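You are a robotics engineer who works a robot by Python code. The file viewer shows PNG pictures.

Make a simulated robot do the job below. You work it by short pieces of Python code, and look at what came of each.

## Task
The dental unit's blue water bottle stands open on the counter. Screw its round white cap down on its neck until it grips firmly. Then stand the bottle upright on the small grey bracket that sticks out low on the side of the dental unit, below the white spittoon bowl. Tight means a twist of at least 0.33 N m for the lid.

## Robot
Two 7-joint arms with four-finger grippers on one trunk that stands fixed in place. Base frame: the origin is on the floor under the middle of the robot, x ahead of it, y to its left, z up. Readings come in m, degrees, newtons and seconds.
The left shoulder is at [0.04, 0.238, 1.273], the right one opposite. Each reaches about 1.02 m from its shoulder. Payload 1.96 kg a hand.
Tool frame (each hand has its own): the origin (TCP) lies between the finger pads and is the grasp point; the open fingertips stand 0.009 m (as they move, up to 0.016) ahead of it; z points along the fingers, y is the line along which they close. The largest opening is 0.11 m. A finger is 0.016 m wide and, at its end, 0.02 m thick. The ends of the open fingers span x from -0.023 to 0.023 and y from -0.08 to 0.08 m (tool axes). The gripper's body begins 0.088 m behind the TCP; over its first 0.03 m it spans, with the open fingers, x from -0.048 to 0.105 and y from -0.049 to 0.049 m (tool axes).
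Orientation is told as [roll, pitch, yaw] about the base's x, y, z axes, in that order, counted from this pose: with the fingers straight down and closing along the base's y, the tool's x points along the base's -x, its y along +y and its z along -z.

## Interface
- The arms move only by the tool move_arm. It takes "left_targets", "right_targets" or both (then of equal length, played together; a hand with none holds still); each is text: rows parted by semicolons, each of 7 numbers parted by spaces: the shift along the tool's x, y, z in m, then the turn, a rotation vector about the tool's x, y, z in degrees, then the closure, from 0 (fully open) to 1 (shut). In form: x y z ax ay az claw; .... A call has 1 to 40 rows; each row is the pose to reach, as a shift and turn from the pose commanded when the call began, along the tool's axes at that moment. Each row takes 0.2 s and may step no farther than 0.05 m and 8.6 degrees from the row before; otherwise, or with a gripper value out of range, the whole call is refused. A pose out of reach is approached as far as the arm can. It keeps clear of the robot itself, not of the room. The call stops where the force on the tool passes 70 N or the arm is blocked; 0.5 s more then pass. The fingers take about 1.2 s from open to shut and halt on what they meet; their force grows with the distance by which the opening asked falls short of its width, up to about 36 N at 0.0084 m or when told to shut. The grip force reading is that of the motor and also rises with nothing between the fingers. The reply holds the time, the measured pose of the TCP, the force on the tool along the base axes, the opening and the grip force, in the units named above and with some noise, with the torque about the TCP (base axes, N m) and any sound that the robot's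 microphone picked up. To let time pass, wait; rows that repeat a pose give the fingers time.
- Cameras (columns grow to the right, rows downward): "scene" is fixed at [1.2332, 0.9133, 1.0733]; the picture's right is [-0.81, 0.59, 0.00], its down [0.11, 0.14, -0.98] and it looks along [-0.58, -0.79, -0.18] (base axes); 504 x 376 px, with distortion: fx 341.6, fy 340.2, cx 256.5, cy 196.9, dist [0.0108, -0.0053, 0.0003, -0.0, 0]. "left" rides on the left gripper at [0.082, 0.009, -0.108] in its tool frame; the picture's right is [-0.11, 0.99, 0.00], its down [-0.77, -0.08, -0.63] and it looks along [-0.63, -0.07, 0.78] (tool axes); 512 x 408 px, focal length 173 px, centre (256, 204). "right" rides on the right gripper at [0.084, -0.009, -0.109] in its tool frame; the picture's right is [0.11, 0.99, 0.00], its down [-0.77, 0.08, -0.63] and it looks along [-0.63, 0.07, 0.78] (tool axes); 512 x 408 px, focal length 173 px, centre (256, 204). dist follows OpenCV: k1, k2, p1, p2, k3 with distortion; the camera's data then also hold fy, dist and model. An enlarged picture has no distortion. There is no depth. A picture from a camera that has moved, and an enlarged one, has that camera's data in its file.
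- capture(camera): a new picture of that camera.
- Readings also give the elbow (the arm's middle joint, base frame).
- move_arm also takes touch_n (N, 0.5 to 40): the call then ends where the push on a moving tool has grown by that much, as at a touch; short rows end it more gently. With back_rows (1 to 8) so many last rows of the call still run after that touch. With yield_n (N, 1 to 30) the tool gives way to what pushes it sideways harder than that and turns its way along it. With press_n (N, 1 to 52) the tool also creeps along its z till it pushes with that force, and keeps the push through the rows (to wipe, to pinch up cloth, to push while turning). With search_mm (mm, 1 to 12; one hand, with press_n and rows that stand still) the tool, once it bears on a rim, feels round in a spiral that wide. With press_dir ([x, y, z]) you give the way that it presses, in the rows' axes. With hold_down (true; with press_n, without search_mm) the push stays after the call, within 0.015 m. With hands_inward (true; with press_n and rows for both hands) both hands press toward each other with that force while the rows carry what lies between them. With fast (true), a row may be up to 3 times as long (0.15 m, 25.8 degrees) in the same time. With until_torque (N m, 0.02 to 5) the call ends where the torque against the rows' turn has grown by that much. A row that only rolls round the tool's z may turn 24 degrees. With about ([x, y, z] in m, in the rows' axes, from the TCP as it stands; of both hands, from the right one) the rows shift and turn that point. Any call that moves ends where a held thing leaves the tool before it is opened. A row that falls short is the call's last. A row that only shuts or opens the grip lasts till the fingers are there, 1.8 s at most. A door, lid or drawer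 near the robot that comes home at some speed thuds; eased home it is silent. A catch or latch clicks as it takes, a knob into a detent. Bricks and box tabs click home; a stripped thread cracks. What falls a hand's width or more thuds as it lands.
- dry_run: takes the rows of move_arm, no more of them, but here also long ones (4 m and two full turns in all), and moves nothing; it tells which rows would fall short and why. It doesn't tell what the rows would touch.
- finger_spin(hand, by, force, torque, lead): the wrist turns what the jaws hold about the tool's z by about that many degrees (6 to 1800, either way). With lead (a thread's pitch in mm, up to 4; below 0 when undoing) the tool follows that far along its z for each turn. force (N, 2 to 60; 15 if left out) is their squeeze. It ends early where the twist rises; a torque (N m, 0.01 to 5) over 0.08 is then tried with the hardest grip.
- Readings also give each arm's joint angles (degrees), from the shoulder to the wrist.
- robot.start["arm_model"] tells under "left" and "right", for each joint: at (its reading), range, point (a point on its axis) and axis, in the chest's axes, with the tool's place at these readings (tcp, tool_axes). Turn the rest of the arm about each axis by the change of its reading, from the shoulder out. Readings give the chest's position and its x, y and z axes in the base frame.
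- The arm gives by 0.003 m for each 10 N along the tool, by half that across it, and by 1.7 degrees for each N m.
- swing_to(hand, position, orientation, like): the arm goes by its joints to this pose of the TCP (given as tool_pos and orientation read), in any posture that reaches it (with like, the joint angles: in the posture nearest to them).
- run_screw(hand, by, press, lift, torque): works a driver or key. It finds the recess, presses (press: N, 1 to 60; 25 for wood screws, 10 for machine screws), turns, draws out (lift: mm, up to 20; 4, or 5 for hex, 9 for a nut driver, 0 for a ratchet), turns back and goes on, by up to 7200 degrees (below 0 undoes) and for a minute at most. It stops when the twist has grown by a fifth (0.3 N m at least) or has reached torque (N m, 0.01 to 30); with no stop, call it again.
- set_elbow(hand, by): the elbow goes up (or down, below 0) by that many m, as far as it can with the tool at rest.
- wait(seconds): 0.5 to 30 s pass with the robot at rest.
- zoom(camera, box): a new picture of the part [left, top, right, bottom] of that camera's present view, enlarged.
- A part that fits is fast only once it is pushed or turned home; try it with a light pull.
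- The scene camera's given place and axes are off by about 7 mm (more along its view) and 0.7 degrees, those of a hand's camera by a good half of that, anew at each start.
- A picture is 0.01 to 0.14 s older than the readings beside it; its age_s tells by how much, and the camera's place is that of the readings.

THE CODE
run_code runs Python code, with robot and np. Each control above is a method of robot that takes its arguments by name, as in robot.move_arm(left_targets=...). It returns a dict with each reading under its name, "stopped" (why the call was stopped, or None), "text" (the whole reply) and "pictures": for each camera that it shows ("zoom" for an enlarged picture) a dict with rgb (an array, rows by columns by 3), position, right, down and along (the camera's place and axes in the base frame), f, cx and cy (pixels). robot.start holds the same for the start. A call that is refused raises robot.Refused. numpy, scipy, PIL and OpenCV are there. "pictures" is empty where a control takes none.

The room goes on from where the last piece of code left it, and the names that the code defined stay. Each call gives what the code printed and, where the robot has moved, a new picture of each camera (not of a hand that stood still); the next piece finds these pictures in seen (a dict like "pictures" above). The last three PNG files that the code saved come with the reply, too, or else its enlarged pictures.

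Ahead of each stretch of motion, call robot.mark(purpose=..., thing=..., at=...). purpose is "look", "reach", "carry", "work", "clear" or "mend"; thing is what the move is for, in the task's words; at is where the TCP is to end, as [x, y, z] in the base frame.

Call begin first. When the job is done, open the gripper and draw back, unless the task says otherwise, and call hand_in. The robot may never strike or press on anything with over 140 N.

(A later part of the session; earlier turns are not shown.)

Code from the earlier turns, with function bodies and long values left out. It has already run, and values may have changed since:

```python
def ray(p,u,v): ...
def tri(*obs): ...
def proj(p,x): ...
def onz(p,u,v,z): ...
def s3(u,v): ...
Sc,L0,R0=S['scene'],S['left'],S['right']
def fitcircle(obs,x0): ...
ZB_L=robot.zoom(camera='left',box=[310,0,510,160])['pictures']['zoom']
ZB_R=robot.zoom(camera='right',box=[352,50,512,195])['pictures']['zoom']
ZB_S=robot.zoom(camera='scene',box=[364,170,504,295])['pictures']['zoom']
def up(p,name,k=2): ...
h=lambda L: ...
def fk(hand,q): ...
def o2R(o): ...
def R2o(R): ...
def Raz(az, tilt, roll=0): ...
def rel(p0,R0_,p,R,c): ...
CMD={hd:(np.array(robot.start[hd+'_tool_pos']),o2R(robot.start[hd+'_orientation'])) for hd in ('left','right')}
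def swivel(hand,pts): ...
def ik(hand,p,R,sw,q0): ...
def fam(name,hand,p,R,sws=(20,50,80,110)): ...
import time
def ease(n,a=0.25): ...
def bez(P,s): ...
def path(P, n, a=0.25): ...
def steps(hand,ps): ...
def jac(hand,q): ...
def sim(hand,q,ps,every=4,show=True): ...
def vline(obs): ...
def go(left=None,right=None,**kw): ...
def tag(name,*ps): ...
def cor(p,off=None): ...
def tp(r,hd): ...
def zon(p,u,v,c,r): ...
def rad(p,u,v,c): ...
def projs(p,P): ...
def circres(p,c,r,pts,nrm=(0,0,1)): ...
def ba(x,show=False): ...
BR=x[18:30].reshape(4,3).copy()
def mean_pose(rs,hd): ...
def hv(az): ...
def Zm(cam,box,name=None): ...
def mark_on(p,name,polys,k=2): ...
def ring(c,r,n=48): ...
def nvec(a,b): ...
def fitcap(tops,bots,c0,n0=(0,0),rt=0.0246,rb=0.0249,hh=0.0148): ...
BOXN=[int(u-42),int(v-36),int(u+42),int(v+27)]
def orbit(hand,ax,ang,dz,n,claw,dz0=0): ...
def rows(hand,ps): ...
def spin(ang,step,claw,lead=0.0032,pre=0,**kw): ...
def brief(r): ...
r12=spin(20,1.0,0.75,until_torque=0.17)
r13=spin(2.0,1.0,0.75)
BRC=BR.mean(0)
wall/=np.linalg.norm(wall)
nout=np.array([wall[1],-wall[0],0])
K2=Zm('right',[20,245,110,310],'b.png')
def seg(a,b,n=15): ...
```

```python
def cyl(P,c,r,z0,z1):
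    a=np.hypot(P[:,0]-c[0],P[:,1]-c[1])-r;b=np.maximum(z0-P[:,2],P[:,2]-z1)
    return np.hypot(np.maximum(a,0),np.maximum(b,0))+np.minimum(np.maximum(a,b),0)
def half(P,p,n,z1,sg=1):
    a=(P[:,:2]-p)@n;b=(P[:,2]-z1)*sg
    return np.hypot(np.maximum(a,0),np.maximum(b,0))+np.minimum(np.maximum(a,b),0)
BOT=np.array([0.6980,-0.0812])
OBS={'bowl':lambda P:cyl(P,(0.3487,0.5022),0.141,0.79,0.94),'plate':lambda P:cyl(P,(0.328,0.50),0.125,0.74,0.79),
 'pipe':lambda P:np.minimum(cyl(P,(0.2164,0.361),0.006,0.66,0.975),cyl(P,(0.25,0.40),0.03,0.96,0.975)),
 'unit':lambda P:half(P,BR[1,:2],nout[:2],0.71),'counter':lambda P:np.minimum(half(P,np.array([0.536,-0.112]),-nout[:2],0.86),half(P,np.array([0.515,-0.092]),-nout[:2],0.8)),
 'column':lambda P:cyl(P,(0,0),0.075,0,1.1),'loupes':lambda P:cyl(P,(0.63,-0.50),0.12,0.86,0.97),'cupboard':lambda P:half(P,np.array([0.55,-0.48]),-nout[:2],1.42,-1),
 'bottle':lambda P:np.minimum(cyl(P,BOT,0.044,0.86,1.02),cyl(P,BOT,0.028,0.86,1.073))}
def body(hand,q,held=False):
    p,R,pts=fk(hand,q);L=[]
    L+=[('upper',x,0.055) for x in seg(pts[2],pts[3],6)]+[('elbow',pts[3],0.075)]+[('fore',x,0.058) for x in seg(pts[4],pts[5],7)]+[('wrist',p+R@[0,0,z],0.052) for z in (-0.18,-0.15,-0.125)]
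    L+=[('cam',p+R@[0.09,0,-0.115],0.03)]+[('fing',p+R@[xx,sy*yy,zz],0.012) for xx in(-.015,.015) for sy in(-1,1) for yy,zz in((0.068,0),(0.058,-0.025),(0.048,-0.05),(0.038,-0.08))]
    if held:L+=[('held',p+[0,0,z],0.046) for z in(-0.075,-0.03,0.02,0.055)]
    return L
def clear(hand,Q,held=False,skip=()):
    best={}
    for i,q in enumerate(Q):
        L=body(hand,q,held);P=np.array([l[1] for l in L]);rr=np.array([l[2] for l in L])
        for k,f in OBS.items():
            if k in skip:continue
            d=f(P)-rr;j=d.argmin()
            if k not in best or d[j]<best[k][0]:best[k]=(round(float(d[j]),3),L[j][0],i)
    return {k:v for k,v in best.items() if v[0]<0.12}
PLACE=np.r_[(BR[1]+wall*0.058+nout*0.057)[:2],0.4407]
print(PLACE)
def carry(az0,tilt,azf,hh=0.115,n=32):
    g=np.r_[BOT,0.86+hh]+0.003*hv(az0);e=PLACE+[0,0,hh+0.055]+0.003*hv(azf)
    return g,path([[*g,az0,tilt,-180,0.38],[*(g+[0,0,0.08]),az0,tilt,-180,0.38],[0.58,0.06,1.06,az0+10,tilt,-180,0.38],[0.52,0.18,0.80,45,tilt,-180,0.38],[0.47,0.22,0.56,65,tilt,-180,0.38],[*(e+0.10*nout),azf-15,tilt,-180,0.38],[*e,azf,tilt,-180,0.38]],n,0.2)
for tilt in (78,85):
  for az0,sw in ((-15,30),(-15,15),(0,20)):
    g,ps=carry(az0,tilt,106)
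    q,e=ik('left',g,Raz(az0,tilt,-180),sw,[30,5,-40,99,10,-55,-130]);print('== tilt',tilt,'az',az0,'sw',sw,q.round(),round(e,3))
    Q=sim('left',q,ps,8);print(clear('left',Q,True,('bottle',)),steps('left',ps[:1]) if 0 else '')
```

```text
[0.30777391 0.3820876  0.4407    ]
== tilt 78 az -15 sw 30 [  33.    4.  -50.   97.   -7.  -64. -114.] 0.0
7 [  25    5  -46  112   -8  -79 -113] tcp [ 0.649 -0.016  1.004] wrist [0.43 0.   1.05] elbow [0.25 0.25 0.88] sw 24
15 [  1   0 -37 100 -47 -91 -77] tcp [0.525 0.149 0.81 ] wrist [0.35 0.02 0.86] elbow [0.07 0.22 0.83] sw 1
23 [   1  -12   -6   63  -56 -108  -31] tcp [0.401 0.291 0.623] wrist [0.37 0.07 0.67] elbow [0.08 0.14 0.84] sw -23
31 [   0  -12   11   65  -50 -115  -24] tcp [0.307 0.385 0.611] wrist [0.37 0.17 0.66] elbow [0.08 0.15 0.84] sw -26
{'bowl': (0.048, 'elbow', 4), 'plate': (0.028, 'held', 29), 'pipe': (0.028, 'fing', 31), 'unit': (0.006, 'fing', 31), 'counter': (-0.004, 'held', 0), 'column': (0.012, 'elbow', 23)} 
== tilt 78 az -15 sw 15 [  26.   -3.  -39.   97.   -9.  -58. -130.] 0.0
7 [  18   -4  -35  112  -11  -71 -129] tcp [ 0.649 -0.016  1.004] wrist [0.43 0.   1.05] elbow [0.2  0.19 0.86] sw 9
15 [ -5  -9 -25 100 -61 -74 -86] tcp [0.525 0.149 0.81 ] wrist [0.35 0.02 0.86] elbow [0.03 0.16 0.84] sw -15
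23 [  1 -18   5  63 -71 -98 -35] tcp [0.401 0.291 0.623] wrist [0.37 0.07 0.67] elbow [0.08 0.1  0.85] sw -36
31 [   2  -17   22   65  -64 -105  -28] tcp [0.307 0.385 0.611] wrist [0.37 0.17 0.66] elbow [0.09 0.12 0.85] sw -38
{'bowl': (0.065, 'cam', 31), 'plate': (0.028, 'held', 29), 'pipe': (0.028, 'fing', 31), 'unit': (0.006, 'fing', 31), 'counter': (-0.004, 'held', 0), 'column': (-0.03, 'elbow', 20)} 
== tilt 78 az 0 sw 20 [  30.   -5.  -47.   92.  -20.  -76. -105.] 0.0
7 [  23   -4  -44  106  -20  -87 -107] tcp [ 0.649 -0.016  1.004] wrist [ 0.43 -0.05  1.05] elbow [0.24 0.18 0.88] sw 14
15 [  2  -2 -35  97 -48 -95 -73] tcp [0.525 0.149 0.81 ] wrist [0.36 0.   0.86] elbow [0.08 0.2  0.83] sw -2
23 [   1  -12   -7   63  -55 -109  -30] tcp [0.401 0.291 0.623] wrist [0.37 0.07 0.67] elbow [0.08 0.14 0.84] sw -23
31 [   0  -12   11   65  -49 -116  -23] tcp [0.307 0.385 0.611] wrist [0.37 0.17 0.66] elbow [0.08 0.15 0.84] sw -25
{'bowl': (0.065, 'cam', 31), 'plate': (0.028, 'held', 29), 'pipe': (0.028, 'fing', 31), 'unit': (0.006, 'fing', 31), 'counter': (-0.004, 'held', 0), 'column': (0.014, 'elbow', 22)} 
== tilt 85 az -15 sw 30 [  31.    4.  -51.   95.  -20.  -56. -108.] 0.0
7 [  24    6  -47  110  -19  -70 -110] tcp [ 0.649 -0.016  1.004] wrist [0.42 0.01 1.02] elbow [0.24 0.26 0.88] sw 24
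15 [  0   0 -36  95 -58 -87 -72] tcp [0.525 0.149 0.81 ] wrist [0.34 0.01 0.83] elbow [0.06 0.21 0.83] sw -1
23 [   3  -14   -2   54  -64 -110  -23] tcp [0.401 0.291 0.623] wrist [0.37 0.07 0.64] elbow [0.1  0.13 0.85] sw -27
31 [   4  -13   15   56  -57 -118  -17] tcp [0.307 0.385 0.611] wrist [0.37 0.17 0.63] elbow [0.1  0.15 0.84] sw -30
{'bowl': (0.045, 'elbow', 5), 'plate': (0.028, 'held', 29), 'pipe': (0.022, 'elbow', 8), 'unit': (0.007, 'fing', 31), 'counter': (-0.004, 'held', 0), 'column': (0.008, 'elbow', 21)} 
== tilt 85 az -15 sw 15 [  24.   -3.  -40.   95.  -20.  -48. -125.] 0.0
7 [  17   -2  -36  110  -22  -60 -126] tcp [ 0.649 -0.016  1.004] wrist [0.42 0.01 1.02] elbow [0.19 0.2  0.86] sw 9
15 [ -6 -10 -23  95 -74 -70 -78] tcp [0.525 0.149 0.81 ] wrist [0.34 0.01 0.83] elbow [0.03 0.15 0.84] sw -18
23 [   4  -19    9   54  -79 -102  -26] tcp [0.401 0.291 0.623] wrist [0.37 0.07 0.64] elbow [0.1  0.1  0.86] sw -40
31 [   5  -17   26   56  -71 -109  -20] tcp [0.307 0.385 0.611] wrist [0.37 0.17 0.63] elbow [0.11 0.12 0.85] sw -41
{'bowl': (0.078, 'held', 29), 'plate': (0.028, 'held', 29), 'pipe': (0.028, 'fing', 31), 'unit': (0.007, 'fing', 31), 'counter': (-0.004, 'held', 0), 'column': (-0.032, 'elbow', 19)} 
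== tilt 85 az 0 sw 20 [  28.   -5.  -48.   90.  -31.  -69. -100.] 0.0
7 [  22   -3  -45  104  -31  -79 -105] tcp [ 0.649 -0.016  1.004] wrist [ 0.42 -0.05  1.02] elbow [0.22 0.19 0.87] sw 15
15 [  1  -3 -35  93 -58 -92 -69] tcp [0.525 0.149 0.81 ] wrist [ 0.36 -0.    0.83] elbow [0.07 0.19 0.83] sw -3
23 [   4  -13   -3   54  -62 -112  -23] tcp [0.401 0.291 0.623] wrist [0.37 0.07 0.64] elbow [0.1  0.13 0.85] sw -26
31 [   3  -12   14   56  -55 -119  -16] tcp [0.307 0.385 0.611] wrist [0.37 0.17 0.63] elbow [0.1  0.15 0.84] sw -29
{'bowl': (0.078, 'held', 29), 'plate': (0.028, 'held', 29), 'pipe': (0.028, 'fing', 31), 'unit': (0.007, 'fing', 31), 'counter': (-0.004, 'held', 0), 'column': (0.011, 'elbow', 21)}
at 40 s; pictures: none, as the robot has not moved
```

```python
qL=np.array(r13['left_joint angles']);qR=np.array(r13['right_joint angles'])
pL=CMD['left'][0];pR=CMD['right'][0]
def dev(Pp):
    a,b=Pp[0],Pp[-1];d=b-a;t=np.clip(((Pp-a)@d)/(d@d),0,1);return np.linalg.norm(Pp-a-np.outer(t,d),axis=1).max()
for az0,sw in ((0,33),(-10,30),(10,38)):
    g,ps=carry(az0,80,106)
    so=g-0.09*Raz(az0,80,-180)[:,2]+[0,0,0.01]
    q1,e=ik('left',so,Raz(az0,80,-180),sw,[30,5,-40,99,10,-55,-130])
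    Q=sim('left',q1,path([[*so,az0,80,-180,0],[*g,az0,80,-180,0]],4)+ps,9);print('az0',az0,q1.round(),clear('left',[q1]+Q,True,('bottle',)))
    for lift in ([0.68,-0.07,1.14,-55,15],[0.64,-0.08,1.15,-55,40],[0.63,-0.12,1.15,-50,55]):
        PL=path([[*pL,-55,0,-180,0.3],[*(pL+[0,0,0.06]),-55,0,-180,0.3],[*lift,-180,0]],12)
        q0=sim('left',qL,PL,show=False)[-1]
        QQ=[q0+(q1-q0)*t for t in np.linspace(0,1,21)];Pp=np.array([fk('left',q)[0] for q in QQ])
        print('  lift',lift,q0.round(),'dev',dev(Pp).round(3),'len',np.linalg.norm(np.diff(Pp,axis=0),axis=1).sum().round(2),Pp[5::5].round(2).tolist(),clear('left',QQ))
```

```text
8 [ 39   3 -60  98  -8 -92 -89] tcp [ 0.686 -0.063  1.008] wrist [ 0.46 -0.07  1.05] elbow [0.33 0.23 0.94] sw 38
17 [  15    7  -53  103  -27 -111  -70] tcp [0.556 0.109 0.873] wrist [ 0.37 -0.01  0.91] elbow [0.17 0.27 0.85] sw 22
26 [   3   -5  -24   63  -38 -121  -24] tcp [0.417 0.274 0.635] wrist [0.37 0.06 0.67] elbow [0.09 0.19 0.84] sw -6
35 [   1   -6   -1   63  -32 -129  -13] tcp [0.307 0.385 0.611] wrist [0.37 0.17 0.65] elbow [0.08 0.19 0.83] sw -12
az0 0 [ 32.   2. -63. 107. -11. -98. -90.] {'bowl': (0.045, 'elbow', 13), 'plate': (0.028, 'held', 34), 'pipe': (0.015, 'elbow', 16), 'unit': (0.006, 'fing', 36), 'counter': (-0.006, 'held', 4), 'column': (0.055, 'elbow', 29)}
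  lift [0.68, -0.07, 1.14, -55, 15] [  98.   10.  -89.   75. -115.   95.  -17.] dev 0.259 len 0.64 [[0.59, -0.25, 1.12], [0.58, -0.3, 1.19], [0.64, -0.21, 1.16], [0.61, -0.08, 1.0]] {'bowl': (0.057, 'elbow', 17), 'pipe': (0.075, 'upper', 20), 'counter': (0.114, 'fing', 20), 'bottle': (-0.004, 'fing', 17)}
  lift [0.64, -0.08, 1.15, -55, 40] [  88.   21.  -79.  101. -129.   75.    6.] dev 0.213 len 0.61 [[0.54, -0.22, 1.18], [0.54, -0.23, 1.25], [0.62, -0.16, 1.19], [0.61, -0.08, 1.0]] {'bowl': (0.035, 'elbow', 15), 'pipe': (0.073, 'upper', 19), 'counter': (0.114, 'fing', 20), 'bottle': (0.006, 'fing', 17)}
  lift [0.63, -0.12, 1.15, -50, 55] [  82.   20.  -78.  109. -149.   68.   26.] dev 0.207 len 0.64 [[0.5, -0.23, 1.18], [0.51, -0.23, 1.26], [0.61, -0.15, 1.2], [0.61, -0.08, 1.0]] {'bowl': (0.033, 'elbow', 14), 'pipe': (0.073, 'upper', 18), 'counter': (0.114, 'fing', 20), 'bottle': (0.018, 'fing', 17)}
8 [  35    5  -54  102   -8  -77 -103] tcp [ 0.686 -0.064  1.008] wrist [ 0.46 -0.03  1.05] elbow [0.31 0.25 0.92] sw 33
17 [  9   6 -47 106 -36 -97 -81] tcp [0.556 0.108 0.873] wrist [0.36 0.01 0.91] elbow [0.13 0.26 0.84] sw 15
26 [   2   -9  -16   63  -50 -113  -29] tcp [0.417 0.274 0.635] wrist [0.37 0.06 0.67] elbow [0.08 0.16 0.84] sw -15
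35 [   1   -9    6   63  -43 -121  -19] tcp [0.307 0.385 0.611] wrist [0.37 0.17 0.65] elbow [0.08 0.17 0.84] sw -20
az0 -10 [  28.    6.  -56.  112.  -10.  -82. -104.] {'bowl': (0.04, 'elbow', 11), 'plate': (0.028, 'held', 34), 'pipe': (0.016, 'elbow', 15), 'unit': (0.006, 'fing', 36), 'counter': (-0.006, 'held', 4), 'column': (0.031, 'elbow', 28)}
  lift [0.68, -0.07, 1.14, -55, 15] [  98.   10.  -89.   75. -115.   95.  -17.] dev 0.252 len 0.64 [[0.58, -0.24, 1.11], [0.56, -0.28, 1.19], [0.62, -0.19, 1.16], [0.61, -0.07, 1.0]] {'bowl': (0.027, 'elbow', 16), 'plate': (0.087, 'elbow', 20), 'pipe': (0.034, 'elbow', 20), 'counter': (0.114, 'fing', 20), 'bottle': (-0.001, 'fing', 17)}
  lift [0.64, -0.08, 1.15, -55, 40] [  88.   21.  -79.  101. -129.   75.    6.] dev 0.206 len 0.6 [[0.53, -0.21, 1.17], [0.53, -0.22, 1.24], [0.61, -0.14, 1.19], [0.61, -0.07, 1.0]] {'bowl': (0.005, 'elbow', 15), 'plate': (0.087, 'elbow', 20), 'pipe': (0.034, 'elbow', 20), 'counter': (0.114, 'fing', 20), 'bottle': (0.017, 'fing', 17)}
  lift [0.63, -0.12, 1.15, -50, 55] [  82.   20.  -78.  109. -149.   68.   26.] dev 0.2 len 0.63 [[0.5, -0.22, 1.17], [0.5, -0.21, 1.25], [0.6, -0.14, 1.2], [0.61, -0.07, 1.0]] {'bowl': (0.004, 'elbow', 14), 'plate': (0.087, 'elbow', 20), 'pipe': (0.034, 'elbow', 20), 'counter': (0.114, 'fing', 20), 'bottle': (0.029, 'fing', 17)}
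8 [  44    0  -67   93   -2 -109  -73] tcp [ 0.686 -0.063  1.008] wrist [ 0.47 -0.11  1.05] elbow [0.36 0.21 0.96] sw 44
17 [  20    8  -59  100  -16 -126  -57] tcp [0.556 0.109 0.873] wrist [ 0.38 -0.03  0.91] elbow [0.21 0.27 0.86] sw 28
26 [   5   -1  -32   63  -24 -130  -17] tcp [0.417 0.274 0.635] wrist [0.37 0.05 0.67] elbow [0.11 0.21 0.84] sw 4
35 [   1   -2   -8   63  -19 -137   -6] tcp [0.307 0.385 0.611] wrist [0.37 0.17 0.65] elbow [0.08 0.22 0.83] sw -4
az0 10 [  38.   -3.  -69.   99.   -5. -116.  -73.] {'bowl': (0.042, 'elbow', 15), 'plate': (0.028, 'held', 34), 'pipe': (0.009, 'elbow', 18), 'unit': (0.006, 'fing', 36), 'counter': (-0.006, 'held', 4), 'column': (0.08, 'elbow', 31)}
  lift [0.68, -0.07, 1.14, -55, 15] [  98.   10.  -89.   75. -115.   95.  -17.] dev 0.264 len 0.65 [[0.61, -0.26, 1.13], [0.6, -0.31, 1.2], [0.66, -0.22, 1.15], [0.61, -0.1, 1.0]] {'bowl': (0.093, 'elbow', 17), 'pipe': (0.107, 'upper', 20), 'counter': (0.113, 'wrist', 20), 'bottle': (-0.003, 'fing', 17)}
  lift [0.64, -0.08, 1.15, -55, 40] [  88.   21.  -79.  101. -129.   75.    6.] dev 0.219 len 0.62 [[0.55, -0.23, 1.19], [0.57, -0.25, 1.26], [0.65, -0.17, 1.18], [0.61, -0.1, 1.0]] {'bowl': (0.071, 'elbow', 15), 'pipe': (0.106, 'upper', 18), 'counter': (0.113, 'wrist', 20), 'bottle': (-0.007, 'fing', 17)}
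  lift [0.63, -0.12, 1.15, -50, 55] [  82.   20.  -78.  109. -149.   68.   26.] dev 0.212 len 0.65 [[0.51, -0.25, 1.19], [0.53, -0.24, 1.27], [0.63, -0.17, 1.19], [0.61, -0.1, 1.0]] {'bowl': (0.067, 'elbow', 14), 'pipe': (0.105, 'upper', 18), 'counter': (0.113, 'wrist', 20), 'bottle': (0.003, 'fing', 17)}
at 40 s; pictures: none, as the robot has not moved
```

```python
def carry(az0,tilt,azf,hh=0.115,n=32):
    g=np.r_[BOT,0.86+hh]+0.003*hv(az0);e=PLACE+[0,0,hh+0.055]+0.003*hv(azf)
    return g,path([[*g,az0,tilt,-180,0.38],[*(g+[0,0,0.08]),az0+3,tilt,-180,0.38],[0.58,0.03,1.05,38,tilt,-180,0.38],[0.54,0.12,0.80,55,tilt,-180,0.38],[0.49,0.19,0.58,72,tilt,-180,0.38],[*(e+0.10*nout),azf-12,tilt,-180,0.38],[*e,azf,tilt,-180,0.38]],n,0.2)
def elbowclear(Q):
    E=np.array([fk('left',q)[2][3] for q in Q]);return {k:round(float(OBS[k](E).min()-0.07),3) for k in ('bowl','pipe','column','counter')}
for az0,sw in ((10,30),(10,36),(20,36),(20,42)):
    g,ps=carry(az0,80,106)
    so=g-0.10*Raz(az0,80,-180)[:,2]+[0,0,0.015]
    q1,e=ik('left',so,Raz(az0,80,-180),sw,[30,5,-40,99,10,-85,-100])
    Q=sim('left',q1,path([[*so,az0,80,-180,0],[*g,az0,80,-180,0]],4)+ps,9);print('az0',az0,sw,q1.round(),elbowclear([q1]+Q),clear('left',Q[9:],True,('bottle',)))
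    for lift in ([0.63,-0.10,1.14,-68,65],[0.62,-0.13,1.14,-72,76]):
        PL=path([[*pL,-55,0,-180,0.3],[*(pL+[0,0,0.07]),-58,5,-180,0.3],[*(np.array(lift)+[0.02,0.02,0.02,-3,-30]),-180,0],[*lift,-180,0]],16)
        Q0=sim('left',qL,PL,show=False);q0=Q0[-1]
        QQ=[q0+(q1-q0)*t for t in np.linspace(0,1,21)];Pp=np.array([fk('left',q)[0] for q in QQ])
        print('  lift',lift,q0.round(),'minq5',np.min(Q0,0)[4].round(),'dev',dev(Pp).round(3),'len',np.linalg.norm(np.diff(Pp,axis=0),axis=1).sum().round(2),Pp[5::5].round(2).tolist(),clear('left',QQ))
```

```text
8 [  39   -4  -60   90  -10 -106  -79] tcp [ 0.687 -0.067  1.008] wrist [ 0.47 -0.12  1.05] elbow [0.33 0.18 0.94] sw 34
17 [  18   -4  -50   89  -27 -125  -58] tcp [0.565 0.077 0.874] wrist [ 0.41 -0.09  0.91] elbow [0.2  0.18 0.86] sw 13
26 [   7   -8  -22   58  -33 -128  -18] tcp [0.425 0.257 0.641] wrist [0.4  0.03 0.68] elbow [0.12 0.16 0.84] sw -8
35 [   1   -4   -3   63  -28 -132  -11] tcp [0.307 0.385 0.611] wrist [0.37 0.17 0.65] elbow [0.08 0.2  0.83] sw -9
az0 10 30 [  33.   -5.  -64.  101.  -12. -111.  -81.] {'bowl': 0.104, 'pipe': 0.108, 'column': 0.061, 'counter': 0.28} {'bowl': (0.07, 'cam', 26), 'plate': (0.028, 'held', 24), 'pipe': (0.028, 'fing', 26), 'unit': (0.006, 'fing', 26), 'counter': (-0.003, 'held', 4), 'column': (0.056, 'elbow', 17)}
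  lift [0.63, -0.1, 1.14, -68, 65] [  69.   25.  -66.  105. -126.   51.   -5.] minq5 -126.0 dev 0.149 len 0.48 [[0.57, -0.19, 1.21], [0.6, -0.18, 1.25], [0.64, -0.13, 1.16], [0.6, -0.1, 1.01]] {'bowl': (0.029, 'elbow', 10), 'pipe': (0.08, 'elbow', 10), 'bottle': (0.01, 'fing', 16)}
  lift [0.62, -0.13, 1.14, -72, 76] [  61.   22.  -62.  104. -122.   40.  -12.] minq5 -122.0 dev 0.113 len 0.42 [[0.58, -0.18, 1.22], [0.61, -0.16, 1.23], [0.65, -0.12, 1.14], [0.6, -0.1, 1.01]] {'bowl': (0.018, 'elbow', 8), 'pipe': (0.07, 'elbow', 8), 'bottle': (0.008, 'fing', 16)}
8 [  43   -2  -65   90   -4 -111  -73] tcp [ 0.687 -0.067  1.008] wrist [ 0.47 -0.12  1.05] elbow [0.35 0.19 0.96] sw 41
17 [  20   -3  -54   89  -20 -131  -53] tcp [0.565 0.077 0.874] wrist [ 0.41 -0.09  0.91] elbow [0.21 0.19 0.87] sw 18
26 [   8   -6  -26   58  -26 -132  -15] tcp [0.425 0.257 0.641] wrist [0.4  0.03 0.68] elbow [0.13 0.18 0.84] sw -3
35 [   1   -2   -7   63  -21 -136   -7] tcp [0.307 0.385 0.611] wrist [0.37 0.17 0.65] elbow [0.08 0.21 0.83] sw -5
az0 10 36 [  37.   -4.  -68.  101.   -6. -117.  -75.] {'bowl': 0.094, 'pipe': 0.094, 'column': 0.074, 'counter': 0.282} {'bowl': (0.07, 'cam', 26), 'plate': (0.028, 'held', 24), 'pipe': (0.028, 'fing', 26), 'unit': (0.006, 'fing', 26), 'counter': (-0.003, 'held', 4), 'column': (0.069, 'elbow', 17)}
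  lift [0.63, -0.1, 1.14, -68, 65] [  69.   25.  -66.  105. -126.   51.   -5.] minq5 -126.0 dev 0.148 len 0.48 [[0.57, -0.19, 1.21], [0.6, -0.17, 1.25], [0.65, -0.13, 1.15], [0.6, -0.1, 1.01]] {'bowl': (0.034, 'elbow', 11), 'pipe': (0.084, 'elbow', 11), 'bottle': (0.002, 'fing', 16)}
  lift [0.62, -0.13, 1.14, -72, 76] [  61.   22.  -62.  104. -122.   40.  -12.] minq5 -122.0 dev 0.113 len 0.42 [[0.58, -0.18, 1.22], [0.62, -0.16, 1.23], [0.65, -0.12, 1.14], [0.6, -0.1, 1.01]] {'bowl': (0.022, 'elbow', 8), 'pipe': (0.073, 'elbow', 8), 'bottle': (0.005, 'fing', 16)}
8 [  46   -6  -67   84    1 -122  -63] tcp [ 0.687 -0.066  1.008] wrist [ 0.48 -0.16  1.05] elbow [0.36 0.16 0.98] sw 42
17 [  23   -2  -56   88  -12 -139  -46] tcp [0.565 0.077 0.874] wrist [ 0.42 -0.09  0.91] elbow [0.23 0.19 0.87] sw 22
26 [   9   -4  -31   58  -18 -137  -10] tcp [0.425 0.257 0.641] wrist [0.4  0.03 0.68] elbow [0.14 0.19 0.84] sw 2
35 [   1    0  -11   63  -13 -141   -3] tcp [0.307 0.385 0.611] wrist [0.37 0.17 0.65] elbow [0.08 0.23 0.83] sw 0
az0 20 36 [  39.  -10.  -69.   91.   -2. -129.  -63.] {'bowl': 0.115, 'pipe': 0.088, 'column': 0.088, 'counter': 0.259} {'bowl': (0.07, 'cam', 26), 'plate': (0.028, 'held', 24), 'pipe': (0.028, 'fing', 26), 'unit': (0.006, 'fing', 26), 'counter': (-0.003, 'held', 4), 'column': (0.083, 'elbow', 17)}
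  lift [0.63, -0.1, 1.14, -68, 65] [  69.   25.  -66.  105. -126.   51.   -5.] minq5 -126.0 dev 0.153 len 0.5 [[0.58, -0.2, 1.22], [0.63, -0.18, 1.25], [0.67, -0.14, 1.14], [0.61, -0.11, 1.01]] {'bowl': (0.055, 'elbow', 9), 'pipe': (0.106, 'elbow', 9), 'counter': (0.117, 'wrist', 20), 'bottle': (-0.016, 'fing', 16)}
  lift [0.62, -0.13, 1.14, -72, 76] [  61.   22.  -62.  104. -122.   40.  -12.] minq5 -122.0 dev 0.118 len 0.44 [[0.6, -0.19, 1.22], [0.65, -0.17, 1.23], [0.67, -0.13, 1.12], [0.61, -0.11, 1.01]] {'bowl': (0.037, 'elbow', 6), 'pipe': (0.088, 'elbow', 6), 'counter': (0.117, 'wrist', 20), 'bottle': (-0.009, 'fing', 16)}
8 [  49   -5  -72   84    9 -127  -55] tcp [ 0.687 -0.066  1.008] wrist [ 0.48 -0.16  1.05] elbow [0.38 0.17 1.  ] sw 49
17 [  25    0  -60   88   -3 -146  -39] tcp [0.565 0.077 0.874] wrist [ 0.42 -0.09  0.91] elbow [0.24 0.21 0.88] sw 27
26 [  10   -2  -36   58   -9 -142   -6] tcp [0.425 0.257 0.641] wrist [0.4  0.03 0.68] elbow [0.14 0.2  0.84] sw 7
35 [   2    2  -15   63   -5 -146    2] tcp [0.307 0.385 0.611] wrist [0.37 0.17 0.65] elbow [0.08 0.24 0.83] sw 4
az0 20 42 [  43.   -9.  -73.   91.    7. -135.  -56.] {'bowl': 0.101, 'pipe': 0.076, 'column': 0.102, 'counter': 0.259} {'bowl': (0.07, 'cam', 26), 'plate': (0.028, 'held', 24), 'pipe': (0.028, 'fing', 26), 'unit': (0.006, 'fing', 26), 'counter': (-0.003, 'held', 4), 'column': (0.097, 'elbow', 18)}
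  lift [0.63, -0.1, 1.14, -68, 65] [  69.   25.  -66.  105. -126.   51.   -5.] minq5 -126.0 dev 0.153 len 0.5 [[0.58, -0.2, 1.23], [0.64, -0.18, 1.25], [0.68, -0.14, 1.13], [0.61, -0.11, 1.01]] {'bowl': (0.061, 'elbow', 9), 'pipe': (0.112, 'elbow', 9), 'counter': (0.117, 'wrist', 20), 'bottle': (-0.018, 'fing', 16)}
  lift [0.62, -0.13, 1.14, -72, 76] [  61.   22.  -62.  104. -122.   40.  -12.] minq5 -122.0 dev 0.119 len 0.44 [[0.6, -0.19, 1.23], [0.65, -0.17, 1.23], [0.67, -0.13, 1.12], [0.61, -0.11, 1.01]] {'bowl': (0.042, 'elbow', 6), 'pipe': (0.092, 'elbow', 5), 'counter': (0.117, 'wrist', 20), 'bottle': (-0.017, 'fing', 15)}
at 40 s; pictures: none, as the robot has not moved
```

```python
pR0=pR+[0,0,-0.0015]
PRr=path([[*pR0,55,86,180,0],[*(pR0-0.10*hv(55)+[0,0,0.01]),55,86,180,0],[0.60,-0.25,1.08,38,80,180,0],[0.64,-0.43,1.10,5,76,180,0]],16,0.3)
QRr=sim('right',qR,PRr,4);print(clear('right',QRr,skip=('bottle',)),[clear('right',[q]).get('bottle') for q in QRr[:8]])
LR=body('right',QRr[-1]);PRb=np.array([l[1] for l in LR]);rRb=np.array([l[2] for l in LR])
def rightd(P): return (np.linalg.norm(P[:,None]-PRb[None],axis=2)-rRb).min(1)
def mins(Q):
    out=[]
    for q in Q:
        L=body('left',q);P=np.array([l[1] for l in L]);rr=np.array([l[2] for l in L])
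        out.append([(f(P)-rr).min() for f in (OBS['bowl'],OBS['pipe'],OBS['bottle'],rightd)])
    return np.min(out,0)
g,psC=carry(10,80,106)
def mkL(lift,n): return path([[*pL,-55,0,-180,0.3],[*(pL+[0,0,0.08]),-55,3,-180,0.25],[*((np.array(lift)*2+[*pL[:2],lift[2],-55,0])/3),-180,0.1],[*lift,-180,0]],n,0.3)
def evalx(x,show=False):
    lift=x[:5];back,upp,az,sw=x[5:]
    PL=mkL(lift,6);Q0=sim('left',qL,PL,show=False);q0=Q0[-1]
    so=g-back*hv(az)+[0,0,upp];q1,e=ik('left',so,Raz(az,80,-180),sw,[35,-4,-66,101,-9,-113,-78])
    QQ=[q0+(q1-q0)*t for t in np.linspace(0,1,15)];Pp=np.array([fk('left',q)[0] for q in QQ])
    m=mins(QQ);ln=np.linalg.norm(np.diff(Pp,axis=0),axis=1).sum()+np.linalg.norm(lift[:3]-pL)+np.hypot(back,upp)
    pen=np.maximum(0,[0.065,0.07,0.04,0.07]-m).sum()*20+max(0,dev(Pp)-0.16)*20+max(0,-140-np.min(Q0,0)[4])*0.02+max(0,15-q0[5])*0.02+e
    if show:print(x.round(3),'q0',q0.round(),'q1',q1.round(),'mins',m.round(3),'dev',dev(Pp).round(3),'len',round(ln,3),Pp[::2].round(2).tolist())
    return ln+pen
rng=np.random.default_rng(0);x=np.array([0.64,-0.2,1.15,-62,55,0.13,0.06,10,35.]);fb=evalx(x,True);t=time.time()
lo=np.array([.5,-.3,1.12,-90,10,.08,0,0,31]);hi=np.array([.75,-.05,1.3,-30,85,.18,.12,18,37])
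while time.time()-t<25:
    y=np.clip(x+rng.normal(size=9)*np.array([.015,.015,.015,4,5,.01,.01,2,1])*(rng.random(9)<0.5),lo,hi);f=evalx(y)
    if f<fb:x,fb=y,f
print(evalx(x,True));XO=x
```

```text
3 [ 35  41 -49  98 -75  17 -62] tcp [ 0.671 -0.126  0.982] wrist [ 0.53 -0.31  1.  ] elbow [ 0.26 -0.51  1.  ] sw 64
7 [ 64  62 -90 113 -54 -17 -46] tcp [ 0.633 -0.218  1.03 ] wrist [ 0.47 -0.37  1.06] elbow [ 0.25 -0.62  1.17] sw 98
11 [  83   74 -107  123  -15  -35  -64] tcp [ 0.626 -0.341  1.082] wrist [ 0.42 -0.42  1.13] elbow [ 0.19 -0.66  1.24] sw 104
15 [  89   77 -109  122    3  -46  -69] tcp [ 0.64 -0.43  1.1 ] wrist [ 0.42 -0.45  1.16] elbow [ 0.17 -0.66  1.26] sw 103
{'counter': (0.046, 'elbow', 0), 'loupes': (0.034, 'fore', 3)} [(0.007, 'fing', 0), (0.012, 'fing', 0), (0.016, 'fing', 0), (0.025, 'fing', 0), (0.038, 'fing', 0), (0.052, 'fing', 0), (0.068, 'fing', 0), (0.086, 'fing', 0)]
[  0.64  -0.2    1.15 -62.    55.     0.13   0.06  10.    35.  ] q0 [  81.   11.  -76.   96. -136.   60.    9.] q1 [  37.   -5.  -69.  106.   -3. -125.  -75.] mins [0.093 0.116 0.042 0.085] dev 0.193 len 0.901 [[0.64, -0.2, 1.15], [0.56, -0.27, 1.18], [0.52, -0.3, 1.23], [0.52, -0.28, 1.28], [0.56, -0.24, 1.28], [0.6, -0.19, 1.22], [0.61, -0.14, 1.13], [0.57, -0.1, 1.04]]
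[  0.629  -0.177   1.12  -90.     60.956   0.17    0.052   7.607  36.048] q0 [ 71.  13. -66.  85. -99.  60. -48.] q1 [  35.   -4.  -74.  112.   -1. -129.  -72.] mins [0.068 0.103 0.04  0.105] dev 0.124 len 0.719 [[0.63, -0.18, 1.12], [0.6, -0.24, 1.16], [0.6, -0.26, 1.2], [0.61, -0.25, 1.21], [0.62, -0.22, 1.19], [0.62, -0.18, 1.14], [0.59, -0.14, 1.08], [0.53, -0.1, 1.03]]
0.7219729569095755
at 40 s; pictures: none, as the robot has not moved
```

```python
lift=[0.635,-0.18,1.13,-84,60]
RLc=CMD['left'][1];print(R2o(RLc),pL)
PLm=path([[*pL,-55,0,-180,0.3],[*(pL+[0,0,0.07]),-55,0,-180,0.25],[*(pL+[0,0,0.085]),-60,10,-180,0.15],[0.675,-0.11,1.15,-72,38,-180,0.05],[*lift,-180,0]],19,0.3)
PL=[(pL,RLc,0.3)]+PLm
RRc=CMD['right'][1];pR0=pR+[0,0,-0.0016]
PRr=path([[*pR0,55,86,180,0],[*(pR0-0.11*hv(55)+[0,0,0.025]),55,84,180,0],[0.60,-0.25,1.08,38,78,180,0],[0.64,-0.43,1.10,5,76,180,0]],15,0.3)
PR=[(pR,RRc,0.38),(pR0,RRc,0.38),(pR0,RRc,0.0),(pR0,RRc,0.0),(pR0,RRc,0.0)]+PRr
QL=sim('left',qL,PL,5);QR=sim('right',qR,PR,5)
def mutual(qa,qb):
    A=body('left',qa);Bb=body('right',qb);D=np.linalg.norm(np.array([a[1] for a in A])[:,None]-np.array([b[1] for b in Bb])[None],axis=2)-np.array([a[2] for a in A])[:,None]-np.array([b[2] for b in Bb])[None]
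    return round(float(D.min()),3)
print([mutual(a,b) for a,b in zip(QL,QR)]);print([clear('left',[q]).get('bottle',(1,))[0] for q in QL]);print([clear('right',[q]).get('bottle',(1,))[0] for q in QR]);print(clear('right',QR,skip=('bottle',)),clear('left',QL,skip=('bottle',)))
print(steps('left',PL),steps('right',PR),robot.dry_run(left_targets=rows('left',PL),right_targets=rows('right',PR))['text'])
print('far corner',onz(cor(Sc),*s3(793,510),0.86))
```

```text
[  0.29981725   0.0104698  124.60002739] [ 0.69819993 -0.08010006  1.07238222]
4 [  99   -2  -98   55 -112  106  -33] tcp [ 0.698 -0.08   1.104] wrist [ 0.7  -0.08  1.33] elbow [0.48 0.19 1.34] sw 101
9 [  98    6  -89   69 -112   95  -27] tcp [ 0.69  -0.091  1.143] wrist [ 0.66 -0.04  1.36] elbow [0.48 0.25 1.33] sw 93
14 [  84   14  -75   86 -113   72  -26] tcp [ 0.662 -0.134  1.142] wrist [0.62 0.01 1.31] elbow [0.48 0.32 1.24] sw 76
19 [  72   13  -67   88 -106   58  -36] tcp [ 0.635 -0.18   1.13 ] wrist [0.61 0.02 1.24] elbow [0.46 0.31 1.15] sw 65
4 [ 37  34 -48  91 -74  21 -68] tcp [ 0.7   -0.08   0.968] wrist [ 0.57 -0.27  0.98] elbow [ 0.29 -0.46  0.98] sw 58
9 [ 40  50 -58 105 -81   8 -44] tcp [ 0.653 -0.158  1.002] wrist [ 0.51 -0.33  1.03] elbow [ 0.25 -0.56  1.05] sw 75
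14 [ 71  71 -94 121 -17 -26 -71] tcp [ 0.623 -0.297  1.069] wrist [ 0.43 -0.41  1.11] elbow [ 0.2  -0.65  1.21] sw 100
19 [ 78  77 -97 122   5 -46 -73] tcp [ 0.64 -0.43  1.1 ] wrist [ 0.42 -0.45  1.16] elbow [ 0.16 -0.66  1.24] sw 100
[-0.002, -0.001, 0.001, 0.006, 0.013, 0.024, 0.037, 0.05, 0.065, 0.079, 0.092, 0.084, 0.078, 0.076, 0.077, 0.088, 0.109, 0.134, 0.152, 0.159]
[0.027, 0.029, 0.03, 0.033, 0.04, 0.047, 0.053, 0.057, 0.06, 0.061, 0.06, 0.058, 0.055, 0.051, 0.048, 0.046, 0.048, 0.053, 0.055, 0.055]
[0.005, 0.005, 0.005, 0.005, 0.005, 0.007, 0.013, 0.019, 0.031, 0.046, 0.062, 0.081, 0.099, 0.119, 1, 1, 1, 1, 1, 1]
{'counter': (0.046, 'elbow', 4), 'loupes': (0.034, 'fore', 7)} {}
[0.016 6.758] [0.037 6.685] every row is in reach
far corner [-0.1343 -0.8339  0.86  ]
at 40 s; pictures: scene
```

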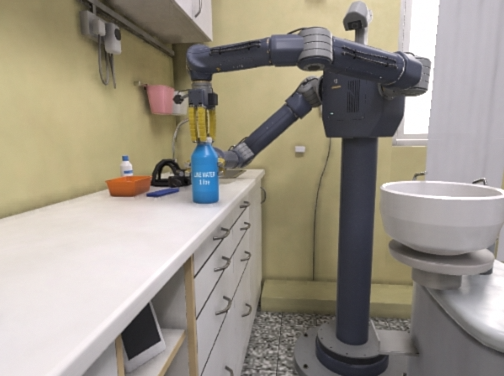

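```python
PL=[(p,R_,0.38 if i<7 else max(0,0.38-0.05*(i-6))) for i,(p,R_,c_) in enumerate(PL)]
robot.mark(purpose='clear',thing='tight cap and bottle: let go so the left hand can take the bottle from the side',at=lift[:3])
ra=go(left=PL[:1])
if not ra['stopped']:
    M0=Zm('right',[190,0,390,160],'c.png')
    r14=go(left=PL[1:],right=PR[1:])
M1=Zm('scene',BOXN,'a.png');M2=Zm('scene',[150,128,262,212],'b.png')
```

```text
time: 40.8
left_tool_pos: [0.6988, -0.0812, 1.0719]
left_orientation: [0.5, -0.1, 124.2]
left_contact_force: [0.2, -0.3, 0.4]
left_mean force: [-1.31, -1.12, -0.28]
left_torque: [-0.01, -0.01, -0.02]
left_opening: 0.0688
left_finger_force: 2.2
left_joint angles: [96.2, -2.8, -98.9, 53.3, -112.0, 104.6, -33.5]
left_elbow: [0.4784, 0.1838, 1.3158]
right_tool_pos: [0.7016, -0.0789, 0.9724]
right_orientation: [0.0, 86.5, -125.3]
right_contact_force: [-0.3, 0.0, -1.9]
right_mean force: [1.27, 1.28, -2.07]
right_torque: [0.03, -0.03, 0.0]
right_opening: 0.0876
right_finger_force: 33.0
right_joint angles: [36.9, 33.5, -48.2, 90.7, -74.1, 20.5, -68.1]
right_elbow: [0.286, -0.4629, 0.9797]
left joints allow a turn about the tool's z of: [140.0, -220.0]
chest position: [-0.0001, -0.001, 1.2734]
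chest axes: [[1.0, -0.0001, -0.0001], [0.0001, 1.0, 0.0], [0.0001, 0.0, 1.0]]
time: 45.3
left_tool_pos: [0.6339, -0.1802, 1.1304]
left_orientation: [0.3, 60.0, 96.1]
left_contact_force: [0.4, -0.1, 0.2]
left_torque: [-0.04, -0.01, -0.02]
left_opening: 0.1099
left_finger_force: 0.0
left_joint angles: [72.6, 13.4, -67.4, 87.5, -105.1, 57.8, -36.1]
left_elbow: [0.4624, 0.3098, 1.1521]
right_tool_pos: [0.6365, -0.43, 1.0983]
right_orientation: [-1.4, 76.4, -177.0]
right_contact_force: [0.2, -0.2, 0.7]
right_torque: [0.0, 0.0, 0.01]
right_opening: 0.1099
right_finger_force: 0.0
right_joint angles: [89.7, 77.0, -110.4, 122.0, 1.8, -47.3, -66.4]
right_elbow: [0.1725, -0.6632, 1.2628]
left joints allow a turn about the tool's z of: [130.0, -240.0]
right joints allow a turn about the tool's z of: [360.0, -120.0]
chest position: [-0.0003, -0.001, 1.2734]
chest axes: [[1.0, 0.0, 0.0001], [0.0, 1.0, 0.0], [-0.0001, 0.0, 1.0]]
at 45 s; pictures: scene, right, left, c.png, a.png, b.png
```

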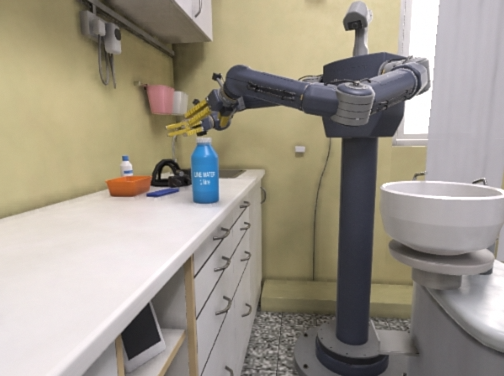

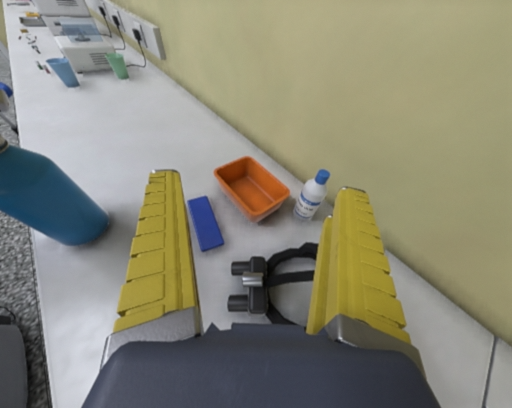

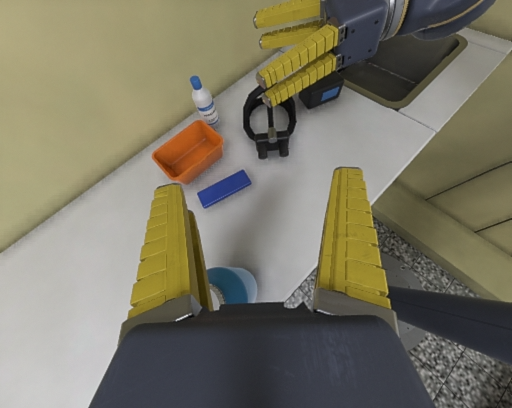

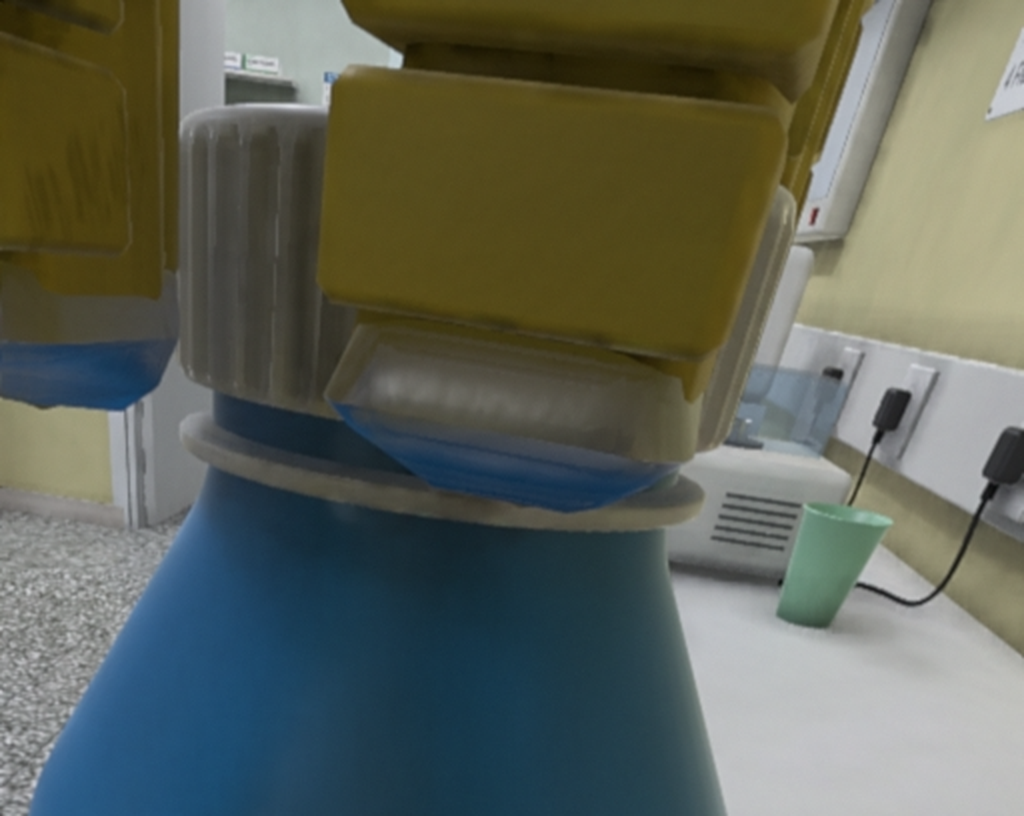

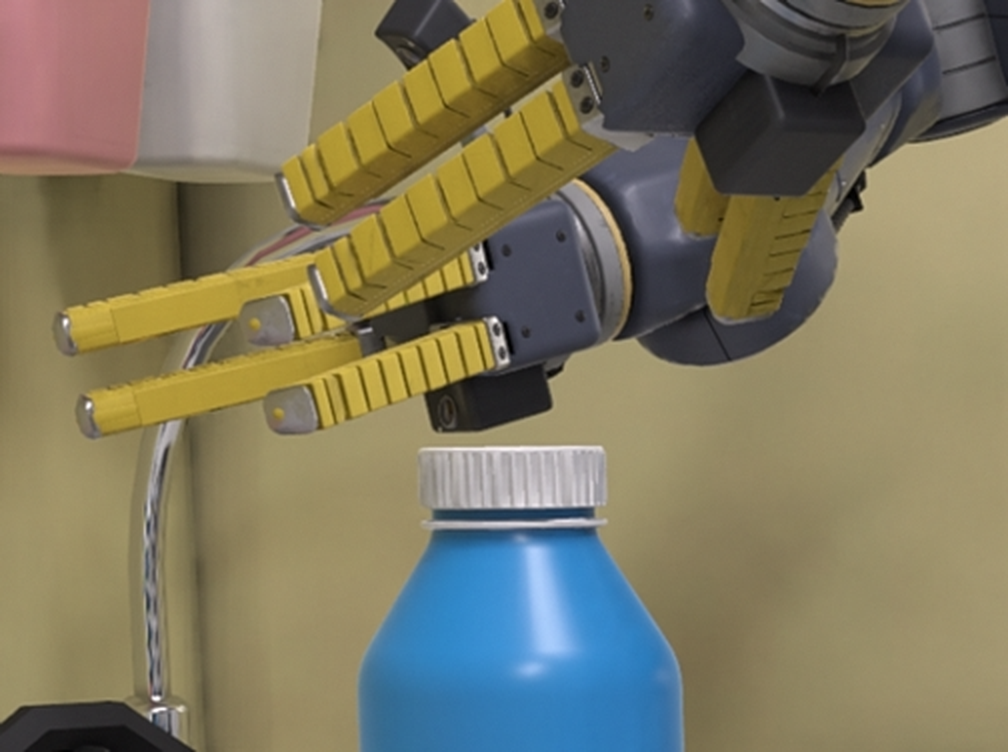

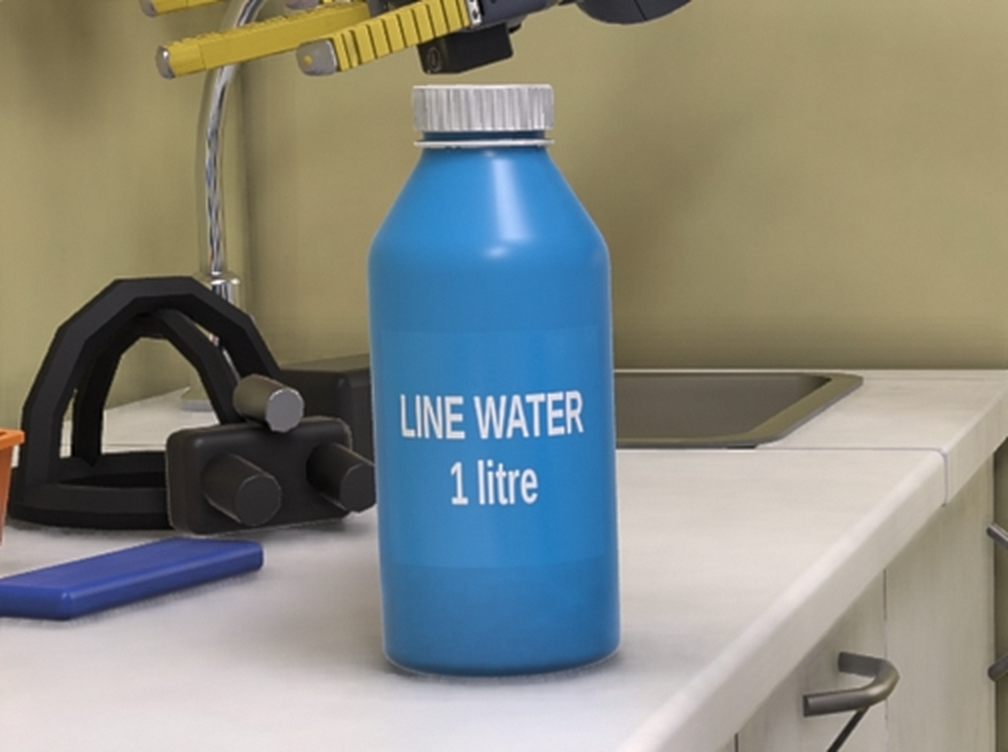

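```python
LR=body('right',np.array(r14['right_joint angles']));PRb=np.array([l[1] for l in LR]);rRb=np.array([l[2] for l in LR])
BOT=np.array([0.6997,-0.0805])
g,psC=carry(10,80,106)
q0=np.array(r14['left_joint angles'])
so=g-0.17*hv(8)+[0,0,0.05];RS=Raz(8,80,-180);q1,e=ik('left',so,RS,35,[35,-4,-66,101,-9,-113,-78])
QQ=[q0+(q1-q0)*t for t in np.linspace(0,1,31)];Pp=np.array([fk('left',q)[0] for q in QQ]);m=mins(QQ)
print(q1.round(1),m.round(3),dev(Pp))
Q=sim('left',q1,path([[*so,8,80,-180,0],[*g,10,80,-180,0]],6)+psC,9);print(elbowclear(Q))
if m.min()>0.03:
    robot.mark(purpose='reach',thing='capped blue water bottle, from the side',at=g.round(3).tolist())
    r15=robot.swing_to(hand='left',position=so.round(4).tolist(),orientation=R2o(RS).round(2).tolist(),like=q1.round(1).tolist());print(r15['text'],so)
    CMD['left']=(so,RS)
```

```text
[  34.3   -3.8  -72.9  111.    -2.5 -128.3  -72.8] [0.069 0.103 0.041 0.108] 0.13067441003684613
8 [  48    0  -72   88    1 -108  -68] tcp [ 0.7   -0.078  0.992] wrist [ 0.48 -0.12  1.03] elbow [0.37 0.2  0.98] sw 49
17 [  28   -2  -60   93  -10 -134  -56] tcp [0.595 0.04  0.929] wrist [ 0.42 -0.1   0.97] elbow [0.26 0.2  0.89] sw 27
26 [  10   -4  -36   63  -21 -136  -19] tcp [0.459 0.216 0.676] wrist [ 0.4  -0.    0.72] elbow [0.14 0.19 0.84] sw 4
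35 [   2   -1  -11   62  -16 -139   -4] tcp [0.315 0.377 0.611] wrist [0.37 0.16 0.65] elbow [0.08 0.22 0.83] sw -2
37 [   1   -1  -10   63  -16 -139   -4] tcp [0.307 0.385 0.611] wrist [0.37 0.17 0.65] elbow [0.08 0.22 0.83] sw -2
{'bowl': 0.087, 'pipe': 0.085, 'column': 0.084, 'counter': 0.285}
time: 51.5
left_tool_pos: [0.5338, -0.1028, 1.0243]
left_orientation: [0.8, 80.0, -171.3]
left_contact_force: [-0.3, -0.2, 0.7]
left_torque: [-0.04, -0.01, -0.02]
left_opening: 0.1099
left_finger_force: 0.0
left_joint angles: [98.2, -19.5, -132.1, 111.0, 99.0, -152.2, 33.2]
left_elbow: [0.4483, 0.0666, 1.3096]
right_tool_pos: [0.6367, -0.4295, 1.0981]
right_orientation: [-1.4, 76.4, -176.8]
right_contact_force: [-0.6, 0.1, -0.4]
right_torque: [0.01, -0.01, 0.01]
right_opening: 0.1099
right_finger_force: 0.1
right_joint angles: [89.7, 76.9, -110.4, 122.0, 1.9, -47.4, -66.3]
right_elbow: [0.1713, -0.6614, 1.2629]
chest position: [-0.0002, -0.0011, 1.2734]
chest axes: [[1.0, 0.0, 0.0], [0.0, 1.0, 0.0001], [0.0, -0.0001, 1.0]] [ 0.53430885 -0.10363848  1.025     ]
at 52 s; pictures: scene, left
```

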